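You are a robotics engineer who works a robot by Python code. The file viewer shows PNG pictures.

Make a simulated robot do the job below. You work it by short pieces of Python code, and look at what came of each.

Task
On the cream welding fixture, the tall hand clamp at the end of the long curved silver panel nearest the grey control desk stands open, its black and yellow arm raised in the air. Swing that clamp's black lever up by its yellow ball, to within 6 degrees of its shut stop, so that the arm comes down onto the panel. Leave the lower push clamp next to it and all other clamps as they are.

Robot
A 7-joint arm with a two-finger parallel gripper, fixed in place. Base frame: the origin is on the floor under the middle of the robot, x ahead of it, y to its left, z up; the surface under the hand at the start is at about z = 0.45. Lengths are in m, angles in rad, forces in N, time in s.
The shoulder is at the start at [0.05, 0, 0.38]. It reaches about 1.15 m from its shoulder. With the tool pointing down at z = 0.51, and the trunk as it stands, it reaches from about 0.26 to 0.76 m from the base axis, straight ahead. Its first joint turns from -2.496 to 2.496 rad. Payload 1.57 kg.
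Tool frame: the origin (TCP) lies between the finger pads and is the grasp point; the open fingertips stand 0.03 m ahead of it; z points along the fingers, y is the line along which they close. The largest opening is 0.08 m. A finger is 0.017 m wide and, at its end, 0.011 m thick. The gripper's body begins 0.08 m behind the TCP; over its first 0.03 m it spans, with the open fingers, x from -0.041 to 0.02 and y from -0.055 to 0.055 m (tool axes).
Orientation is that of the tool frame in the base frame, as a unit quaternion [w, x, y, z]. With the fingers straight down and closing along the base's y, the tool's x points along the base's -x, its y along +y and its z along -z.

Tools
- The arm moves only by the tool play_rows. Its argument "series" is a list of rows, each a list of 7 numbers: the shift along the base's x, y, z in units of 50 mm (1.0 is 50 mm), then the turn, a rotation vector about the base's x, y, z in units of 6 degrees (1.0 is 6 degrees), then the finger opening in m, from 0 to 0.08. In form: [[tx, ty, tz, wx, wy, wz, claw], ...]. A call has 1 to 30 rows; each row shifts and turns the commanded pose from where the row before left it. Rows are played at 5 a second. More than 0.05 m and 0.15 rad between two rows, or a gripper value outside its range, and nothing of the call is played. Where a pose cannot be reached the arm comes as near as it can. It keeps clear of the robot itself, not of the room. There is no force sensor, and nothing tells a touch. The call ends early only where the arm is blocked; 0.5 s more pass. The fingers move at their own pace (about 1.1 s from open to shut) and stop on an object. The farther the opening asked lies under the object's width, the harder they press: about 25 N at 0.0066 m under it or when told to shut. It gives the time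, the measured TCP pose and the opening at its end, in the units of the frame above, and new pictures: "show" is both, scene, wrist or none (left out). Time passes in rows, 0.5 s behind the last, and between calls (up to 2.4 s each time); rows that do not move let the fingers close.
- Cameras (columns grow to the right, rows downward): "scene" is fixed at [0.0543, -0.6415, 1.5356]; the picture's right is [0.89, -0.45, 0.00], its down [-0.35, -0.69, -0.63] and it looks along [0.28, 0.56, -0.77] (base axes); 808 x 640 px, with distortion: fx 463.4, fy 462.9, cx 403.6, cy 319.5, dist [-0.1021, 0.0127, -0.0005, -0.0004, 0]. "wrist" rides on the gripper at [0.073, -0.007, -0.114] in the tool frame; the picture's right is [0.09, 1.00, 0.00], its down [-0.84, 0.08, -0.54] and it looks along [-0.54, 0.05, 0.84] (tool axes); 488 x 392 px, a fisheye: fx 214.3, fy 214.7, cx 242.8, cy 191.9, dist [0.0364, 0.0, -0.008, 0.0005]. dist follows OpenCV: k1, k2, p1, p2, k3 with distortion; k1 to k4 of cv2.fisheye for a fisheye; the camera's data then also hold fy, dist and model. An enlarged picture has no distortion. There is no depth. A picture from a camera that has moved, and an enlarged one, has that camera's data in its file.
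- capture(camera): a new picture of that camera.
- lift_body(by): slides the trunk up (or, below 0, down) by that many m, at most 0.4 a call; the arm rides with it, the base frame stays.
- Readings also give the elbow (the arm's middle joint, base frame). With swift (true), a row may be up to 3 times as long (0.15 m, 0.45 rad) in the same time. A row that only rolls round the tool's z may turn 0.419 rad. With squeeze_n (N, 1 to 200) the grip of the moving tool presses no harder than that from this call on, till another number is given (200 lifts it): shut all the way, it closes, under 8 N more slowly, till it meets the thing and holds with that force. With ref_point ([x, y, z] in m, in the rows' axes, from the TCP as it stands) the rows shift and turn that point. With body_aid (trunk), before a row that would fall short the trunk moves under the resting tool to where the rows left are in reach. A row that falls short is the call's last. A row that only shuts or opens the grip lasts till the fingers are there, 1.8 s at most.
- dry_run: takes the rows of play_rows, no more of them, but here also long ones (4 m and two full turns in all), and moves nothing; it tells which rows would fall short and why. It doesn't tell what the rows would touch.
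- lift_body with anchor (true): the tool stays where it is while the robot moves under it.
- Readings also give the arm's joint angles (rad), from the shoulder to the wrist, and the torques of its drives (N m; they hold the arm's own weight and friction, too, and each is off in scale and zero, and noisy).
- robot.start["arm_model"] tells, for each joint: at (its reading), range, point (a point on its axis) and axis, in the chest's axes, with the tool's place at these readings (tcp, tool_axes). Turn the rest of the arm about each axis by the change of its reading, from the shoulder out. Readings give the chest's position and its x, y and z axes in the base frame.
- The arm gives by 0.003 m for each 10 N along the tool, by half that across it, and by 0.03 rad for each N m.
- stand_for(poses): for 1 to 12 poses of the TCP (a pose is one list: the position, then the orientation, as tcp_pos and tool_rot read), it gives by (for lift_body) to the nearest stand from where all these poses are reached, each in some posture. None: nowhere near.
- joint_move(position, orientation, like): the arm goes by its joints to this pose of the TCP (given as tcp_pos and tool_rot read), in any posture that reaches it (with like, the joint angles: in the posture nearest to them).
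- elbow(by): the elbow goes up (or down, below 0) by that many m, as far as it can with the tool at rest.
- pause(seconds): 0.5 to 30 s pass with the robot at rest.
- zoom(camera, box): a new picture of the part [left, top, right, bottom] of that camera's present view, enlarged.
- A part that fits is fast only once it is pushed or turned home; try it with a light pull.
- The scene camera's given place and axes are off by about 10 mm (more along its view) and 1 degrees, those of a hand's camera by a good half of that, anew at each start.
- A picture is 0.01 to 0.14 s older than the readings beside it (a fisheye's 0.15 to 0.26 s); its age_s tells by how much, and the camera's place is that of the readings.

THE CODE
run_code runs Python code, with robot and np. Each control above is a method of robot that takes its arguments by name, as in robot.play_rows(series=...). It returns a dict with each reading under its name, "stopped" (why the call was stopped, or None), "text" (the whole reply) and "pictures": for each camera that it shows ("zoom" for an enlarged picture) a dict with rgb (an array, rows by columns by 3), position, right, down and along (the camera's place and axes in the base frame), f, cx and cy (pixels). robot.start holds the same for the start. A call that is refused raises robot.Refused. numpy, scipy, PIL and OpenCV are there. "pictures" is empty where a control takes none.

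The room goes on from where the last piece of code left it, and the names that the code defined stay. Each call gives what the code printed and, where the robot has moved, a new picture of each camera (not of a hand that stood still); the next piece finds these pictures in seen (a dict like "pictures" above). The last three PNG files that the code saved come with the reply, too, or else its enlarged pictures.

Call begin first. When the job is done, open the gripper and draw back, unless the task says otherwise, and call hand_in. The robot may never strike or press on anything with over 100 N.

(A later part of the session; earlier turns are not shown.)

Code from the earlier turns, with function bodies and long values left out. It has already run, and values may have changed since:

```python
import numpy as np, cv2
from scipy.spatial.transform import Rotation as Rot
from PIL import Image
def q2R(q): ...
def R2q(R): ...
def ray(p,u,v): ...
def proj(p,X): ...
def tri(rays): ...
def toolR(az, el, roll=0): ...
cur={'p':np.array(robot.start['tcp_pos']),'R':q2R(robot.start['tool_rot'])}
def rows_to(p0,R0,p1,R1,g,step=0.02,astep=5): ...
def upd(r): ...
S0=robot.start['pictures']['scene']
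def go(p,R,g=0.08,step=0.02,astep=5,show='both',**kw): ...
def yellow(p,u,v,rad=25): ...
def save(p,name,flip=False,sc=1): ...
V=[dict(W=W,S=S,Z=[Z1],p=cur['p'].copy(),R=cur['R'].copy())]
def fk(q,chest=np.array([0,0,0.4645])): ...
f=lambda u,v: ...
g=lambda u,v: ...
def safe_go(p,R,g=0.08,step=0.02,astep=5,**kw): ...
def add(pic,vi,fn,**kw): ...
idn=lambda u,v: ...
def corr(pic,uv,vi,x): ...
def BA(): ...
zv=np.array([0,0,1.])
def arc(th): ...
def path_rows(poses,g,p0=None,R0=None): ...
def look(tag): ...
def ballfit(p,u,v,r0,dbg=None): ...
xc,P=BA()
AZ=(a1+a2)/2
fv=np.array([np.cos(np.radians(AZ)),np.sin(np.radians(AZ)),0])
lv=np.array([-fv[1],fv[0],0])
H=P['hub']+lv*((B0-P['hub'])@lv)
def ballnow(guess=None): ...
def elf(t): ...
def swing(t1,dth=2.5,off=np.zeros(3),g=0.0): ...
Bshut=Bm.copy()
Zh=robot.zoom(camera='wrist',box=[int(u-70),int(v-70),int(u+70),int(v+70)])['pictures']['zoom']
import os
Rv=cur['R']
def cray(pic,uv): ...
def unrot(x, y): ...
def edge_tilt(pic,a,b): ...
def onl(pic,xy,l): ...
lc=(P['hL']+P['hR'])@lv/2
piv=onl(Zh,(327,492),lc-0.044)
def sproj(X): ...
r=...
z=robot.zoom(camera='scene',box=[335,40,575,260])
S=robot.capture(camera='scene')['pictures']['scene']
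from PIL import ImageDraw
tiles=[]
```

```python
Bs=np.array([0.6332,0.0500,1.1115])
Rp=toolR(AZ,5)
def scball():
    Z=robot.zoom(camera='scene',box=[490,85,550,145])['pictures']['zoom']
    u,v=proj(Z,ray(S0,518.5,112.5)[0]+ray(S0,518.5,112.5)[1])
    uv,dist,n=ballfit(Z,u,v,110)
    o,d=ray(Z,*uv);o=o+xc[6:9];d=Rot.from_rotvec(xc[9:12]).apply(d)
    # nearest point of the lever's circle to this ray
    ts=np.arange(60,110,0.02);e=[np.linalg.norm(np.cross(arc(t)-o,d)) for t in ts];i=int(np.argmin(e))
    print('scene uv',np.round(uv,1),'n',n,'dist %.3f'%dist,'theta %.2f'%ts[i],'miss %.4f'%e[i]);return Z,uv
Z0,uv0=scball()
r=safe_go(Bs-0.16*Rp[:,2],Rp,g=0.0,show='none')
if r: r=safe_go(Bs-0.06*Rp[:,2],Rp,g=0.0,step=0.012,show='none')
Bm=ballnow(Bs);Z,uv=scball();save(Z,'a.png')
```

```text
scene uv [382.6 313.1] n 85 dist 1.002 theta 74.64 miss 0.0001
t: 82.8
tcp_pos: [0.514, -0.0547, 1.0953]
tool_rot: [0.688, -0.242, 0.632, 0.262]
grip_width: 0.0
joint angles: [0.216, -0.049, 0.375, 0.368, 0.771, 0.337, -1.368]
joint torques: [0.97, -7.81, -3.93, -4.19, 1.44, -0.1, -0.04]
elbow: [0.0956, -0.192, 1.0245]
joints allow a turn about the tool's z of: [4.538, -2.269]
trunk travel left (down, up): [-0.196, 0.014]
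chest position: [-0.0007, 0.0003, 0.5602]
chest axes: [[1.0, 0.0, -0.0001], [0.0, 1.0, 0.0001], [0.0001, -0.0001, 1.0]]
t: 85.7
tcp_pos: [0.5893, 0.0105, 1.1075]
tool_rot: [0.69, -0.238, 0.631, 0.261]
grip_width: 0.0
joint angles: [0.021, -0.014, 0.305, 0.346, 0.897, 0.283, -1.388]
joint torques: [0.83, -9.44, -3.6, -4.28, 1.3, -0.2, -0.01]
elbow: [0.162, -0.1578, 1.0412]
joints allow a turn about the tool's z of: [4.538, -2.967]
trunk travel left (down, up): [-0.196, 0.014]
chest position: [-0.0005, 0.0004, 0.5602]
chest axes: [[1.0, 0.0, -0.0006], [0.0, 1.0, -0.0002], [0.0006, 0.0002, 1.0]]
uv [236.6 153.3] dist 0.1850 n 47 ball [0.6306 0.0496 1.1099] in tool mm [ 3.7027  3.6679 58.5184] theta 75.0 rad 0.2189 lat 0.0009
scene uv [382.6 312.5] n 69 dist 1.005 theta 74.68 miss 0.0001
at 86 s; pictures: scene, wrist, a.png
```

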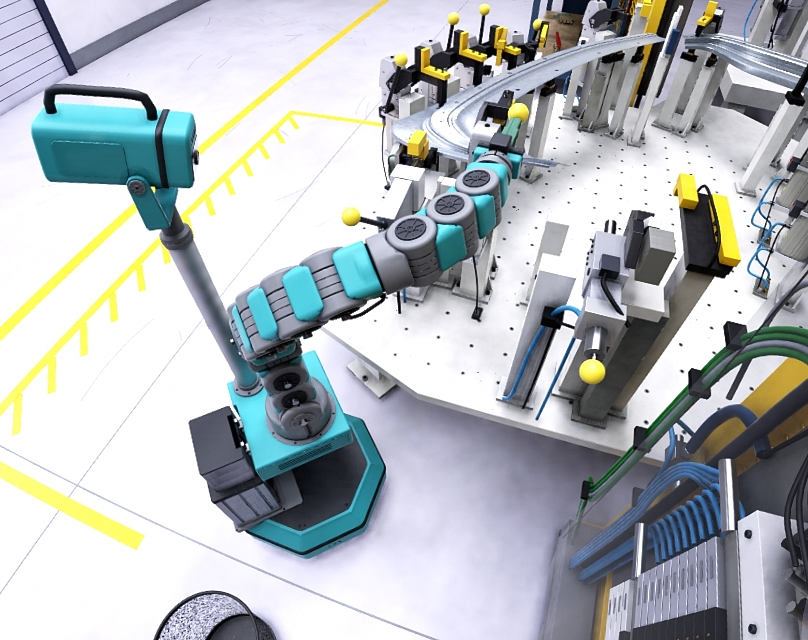

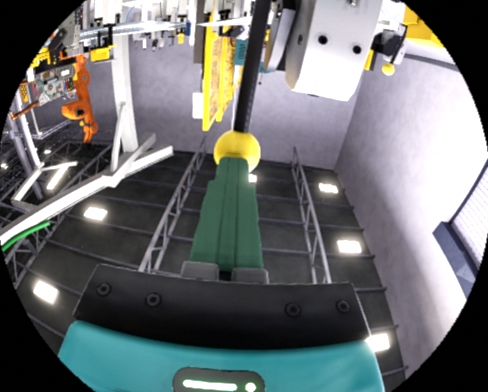

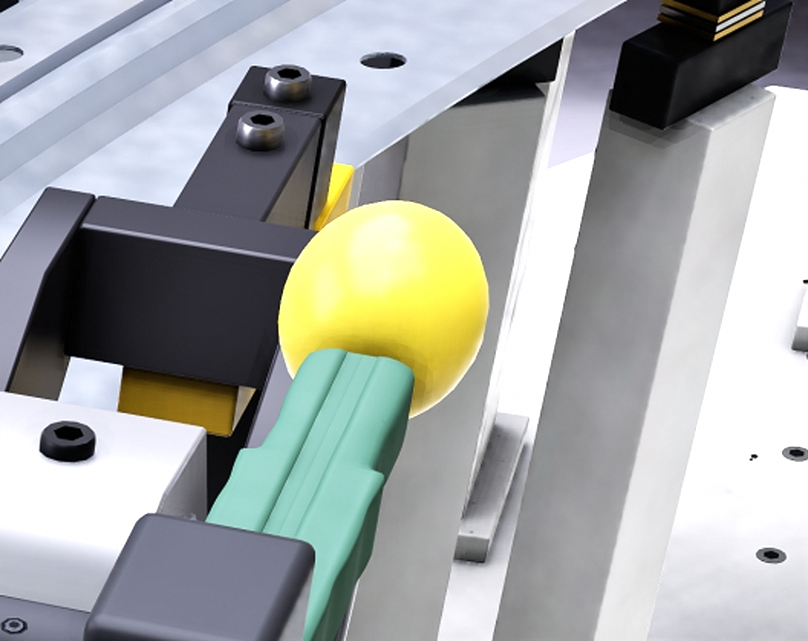

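```python
dp=cur['R']@np.array([0.001,0.0025,0.004])
r=robot.play_rows(series=[[*map(float,dp/0.05),0,0,0,0.0],[0,0,0,0,0,0,0.0]],show='none');upd(r)
pref=cur['p'].copy();zt=cur['R'][:,2].copy();cmd=0.0;print(pref,r['joint torques'])
def push(d):
    global cmd
    n=max(1,int(np.ceil(abs(d)/0.002)))
    r=robot.play_rows(series=[[*map(float,zt*d/n/0.05),0,0,0,0.0]]*n,show='none');upd(r);cmd+=d
    mv=(cur['p']-pref);print('cmd %.1f moved %.1f lag %.1f'%(cmd*1e3,mv@zt*1e3,(cmd-mv@zt)*1e3),'side',(1e3*cur['R'].T@mv).round(1),r['joint torques'],r['stopped'])
    Z,uv=scball();return cmd-mv@zt,Z
for d in(0.005,0.004,0.004):
    lag,Z=push(d)
save(Z,'a.png')
```

```text
[0.5903 0.0134 1.1069] [0.31, -9.73, -3.49, -5.16, 1.31, -0.16, -0.04]
cmd 5.0 moved 4.6 lag 0.4 side [-0.1  1.4  4.6] [0.43, -9.13, -3.91, -4.34, 1.39, 0.04, 0.01] None
scene uv [382.6 313.3] n 67 dist 1.001 theta 74.64 miss 0.0000
cmd 9.0 moved 4.6 lag 4.4 side [-0.5  1.2  4.6] [-2.97, -5.59, -6.62, -4.34, 2.1, -0.65, 0.04] None
scene uv [382.6 313.3] n 67 dist 1.002 theta 74.64 miss 0.0000
cmd 13.0 moved 4.5 lag 8.5 side [-0.1  0.9  4.5] [-4.83, -2.41, -8.73, -2.78, 2.46, -0.59, 0.02] None
scene uv [382.8 311.9] n 67 dist 1.003 theta 74.74 miss 0.0001
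at 89 s; pictures: scene, wrist, a.png
```

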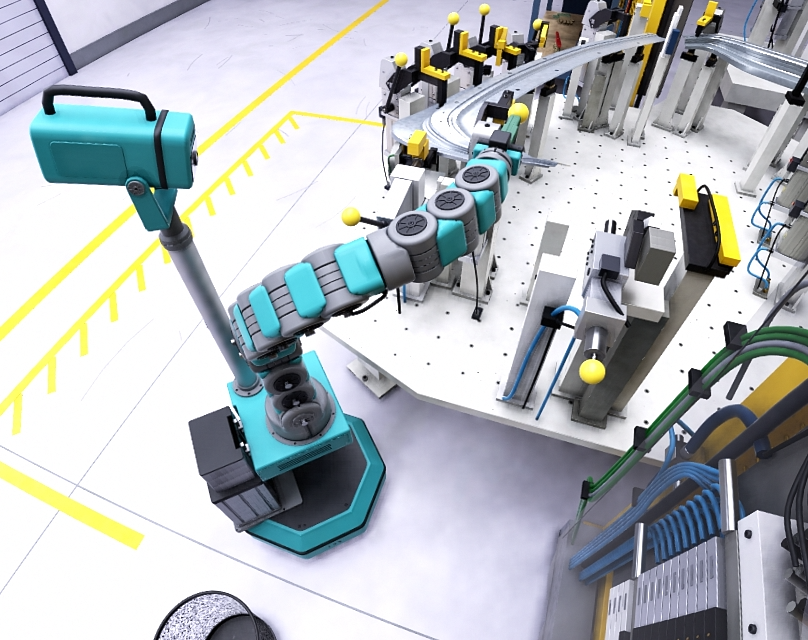

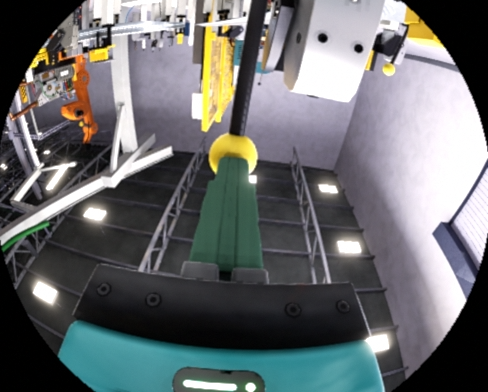

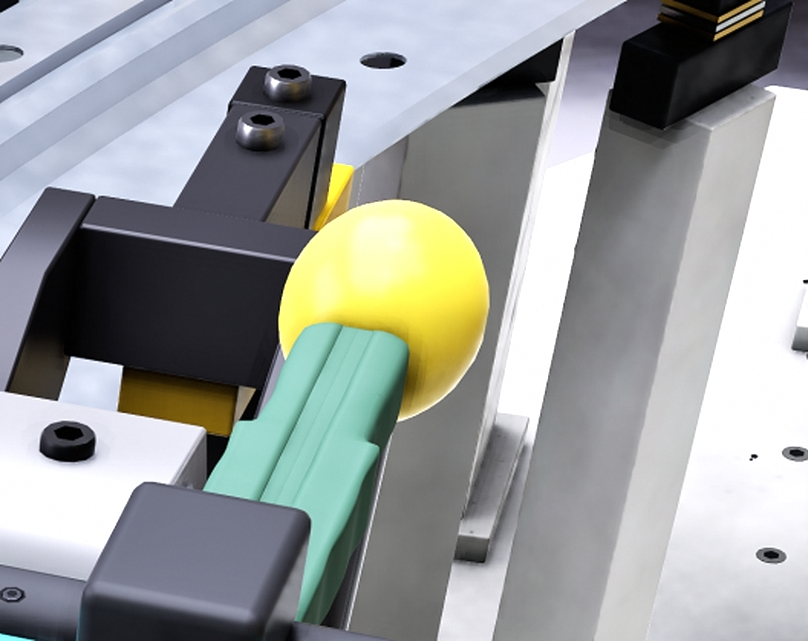

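```python
for d in(0.0035,0.0035):
    lag,Z=push(d)
    if lag>0.0145: break
save(Z,'a.png')
r=robot.pause(seconds=0.6);upd(r);print((cur['p']-pref)@zt,r['joint torques'])
moved=(cur['p']-pref)@zt
if moved<0.008:
    lag,Z=push(-(cmd+0.004));save(Z,'b.png')
```

```text
cmd 16.5 moved 5.2 lag 11.3 side [-0.3  0.8  5.2] [-6.99, 4.1, -10.69, -0.69, 2.78, -2.42, 0.02] None
scene uv [383.8 310.4] n 66 dist 1.003 theta 74.86 miss 0.0000
cmd 20.0 moved 5.5 lag 14.5 side [-2.  -0.1  5.4] [-9.89, 12.19, -13.81, 4.81, 2.86, -1.54, -0.04] None
scene uv [384.6 308.3] n 65 dist 1.003 theta 75.00 miss 0.0000
0.005594763031446189 [-9.9, 13.17, -13.9, 6.27, 2.57, -1.13, -0.07]
cmd -4.0 moved -3.4 lag -0.6 side [ 1.   0.9 -3.4] [1.06, -8.96, -3.71, -3.81, 1.31, -0.16, 0.02] None
scene uv [382.6 312.7] n 68 dist 1.003 theta 74.68 miss 0.0001
at 94 s; pictures: scene, wrist, a.png, b.png
```

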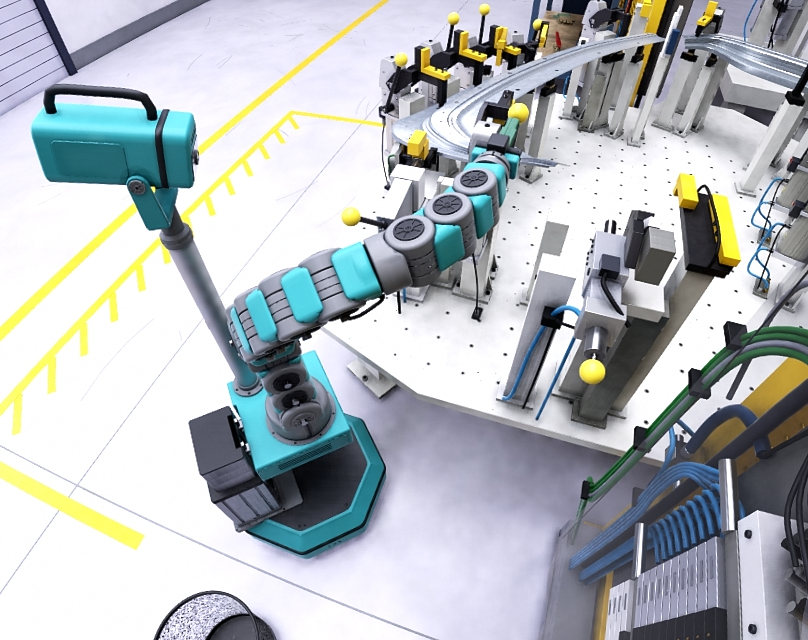

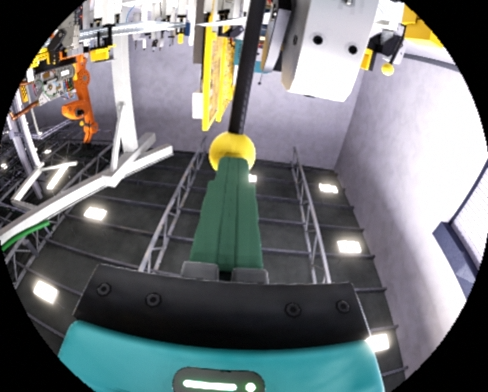

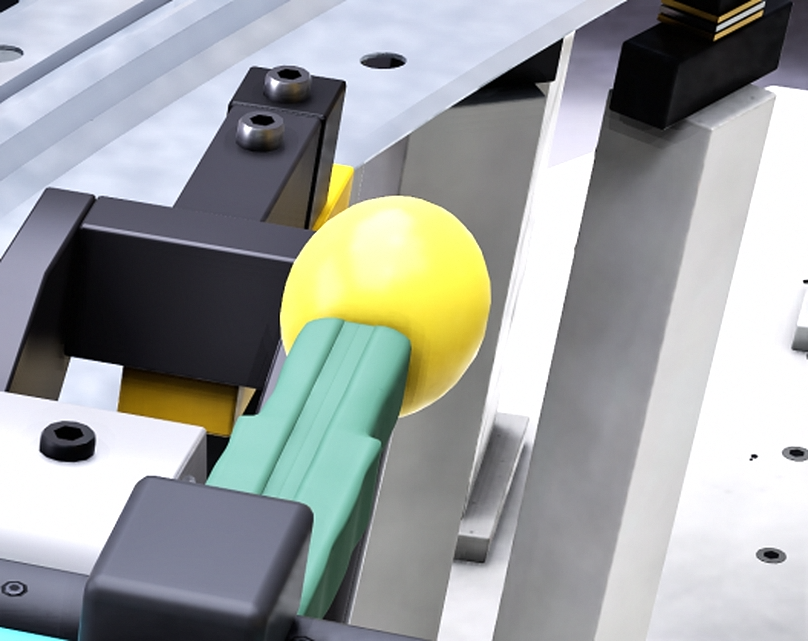

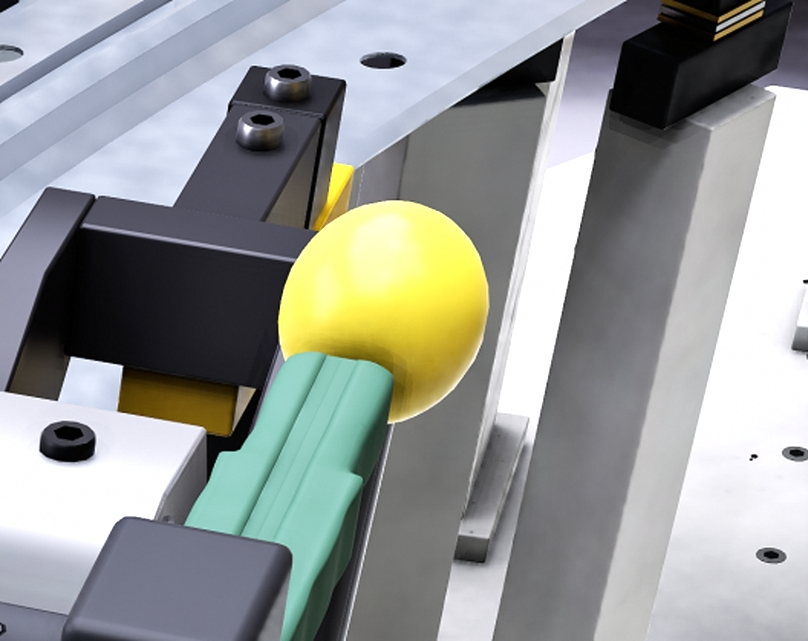

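```python
r=safe_go(cur['p']-0.08*zt,cur['R'],g=0.0,step=0.015,show='none')
if r: r=safe_go([0.42,-0.16,1.02],toolR(AZ,-12),g=0.08,show='none')
robot.pause(seconds=3)
Z,uv=scball()
z=robot.zoom(camera='scene',box=[335,40,575,260]);save(z['pictures']['zoom'],'a.png')
S=robot.capture(camera='scene')['pictures']['scene']
for nm,uv in dict(push=(351,216),right=(592,371),f1=(401,60),f2=(453,18),f3=(485,9)).items():
    print(nm,np.round(yellow(S,*uv),1),np.round(yellow(V[0]['S'],*uv),1))
```

```text
t: 95.2
tcp_pos: [0.5254, -0.0407, 1.0996]
tool_rot: [0.691, -0.238, 0.63, 0.262]
grip_width: 0.0
joint angles: [0.169, -0.049, 0.367, 0.37, 0.785, 0.318, -1.368]
joint torques: [0.93, -7.38, -3.95, -3.51, 1.47, -0.26, 0.0]
elbow: [0.0991, -0.1853, 1.0277]
joints allow a turn about the tool's z of: [4.538, -2.443]
trunk travel left (down, up): [-0.196, 0.014]
chest position: [0.0001, -0.0003, 0.5594]
chest axes: [[1.0, 0.0, -0.0002], [0.0, 1.0, 0.0], [0.0002, 0.0, 1.0]]
t: 97.4
tcp_pos: [0.422, -0.1606, 1.0193]
tool_rot: [0.589, -0.272, 0.727, 0.222]
grip_width: 0.0797
joint angles: [0.571, -0.03, 0.379, 0.333, 0.553, 0.504, -1.292]
joint torques: [0.57, -9.45, -3.69, 0.93, 1.98, -1.73, -0.06]
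elbow: [0.0281, -0.2091, 1.0254]
joints allow a turn about the tool's z of: [4.538, -2.793]
trunk travel left (down, up): [-0.196, 0.014]
chest position: [-0.0002, -0.0005, 0.5599]
chest axes: [[1.0, 0.0, 0.0003], [0.0, 1.0, 0.0004], [-0.0003, -0.0004, 1.0]]
scene uv [382.6 313.2] n 85 dist 1.002 theta 74.64 miss 0.0001
push [350.4 216.    9.4] [350.4 216.3   9.4]
right [591.8 371.   12.8] [591.8 371.1  12.8]
f1 [400.7  59.3   6.4] [400.7  59.4   6.4]
f2 [453.1  18.3   5.6] [453.   18.2   5.5]
f3 [484.    9.2   5.3] [484.2   9.3   5.2]
at 100 s; pictures: scene, wrist, a.png
```

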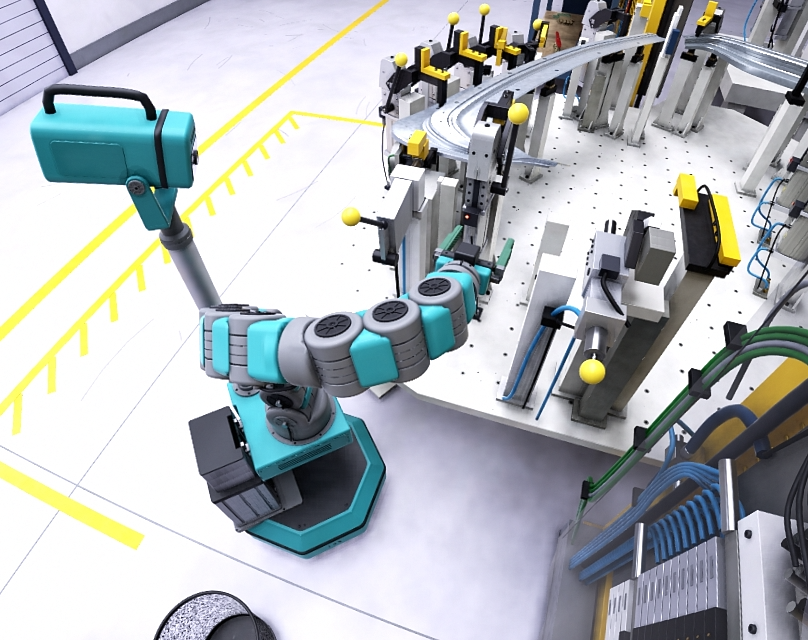

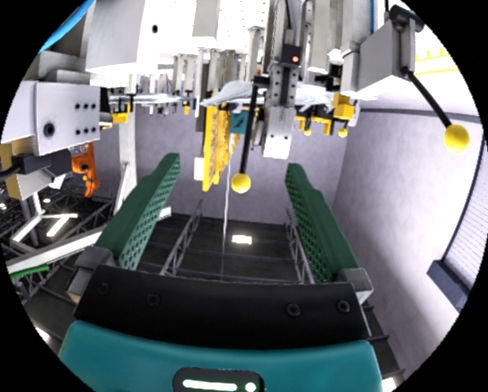

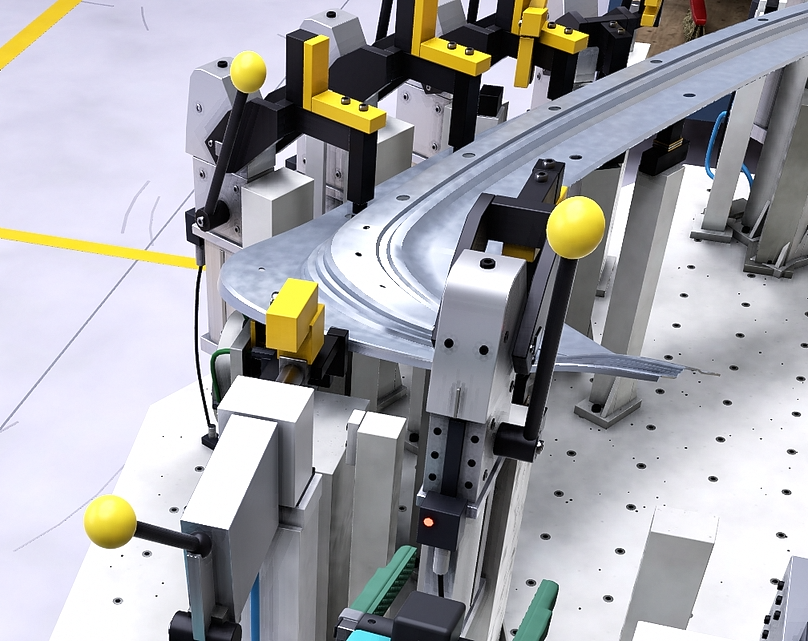

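Request:
hand_in()

```text
Handed in.
```

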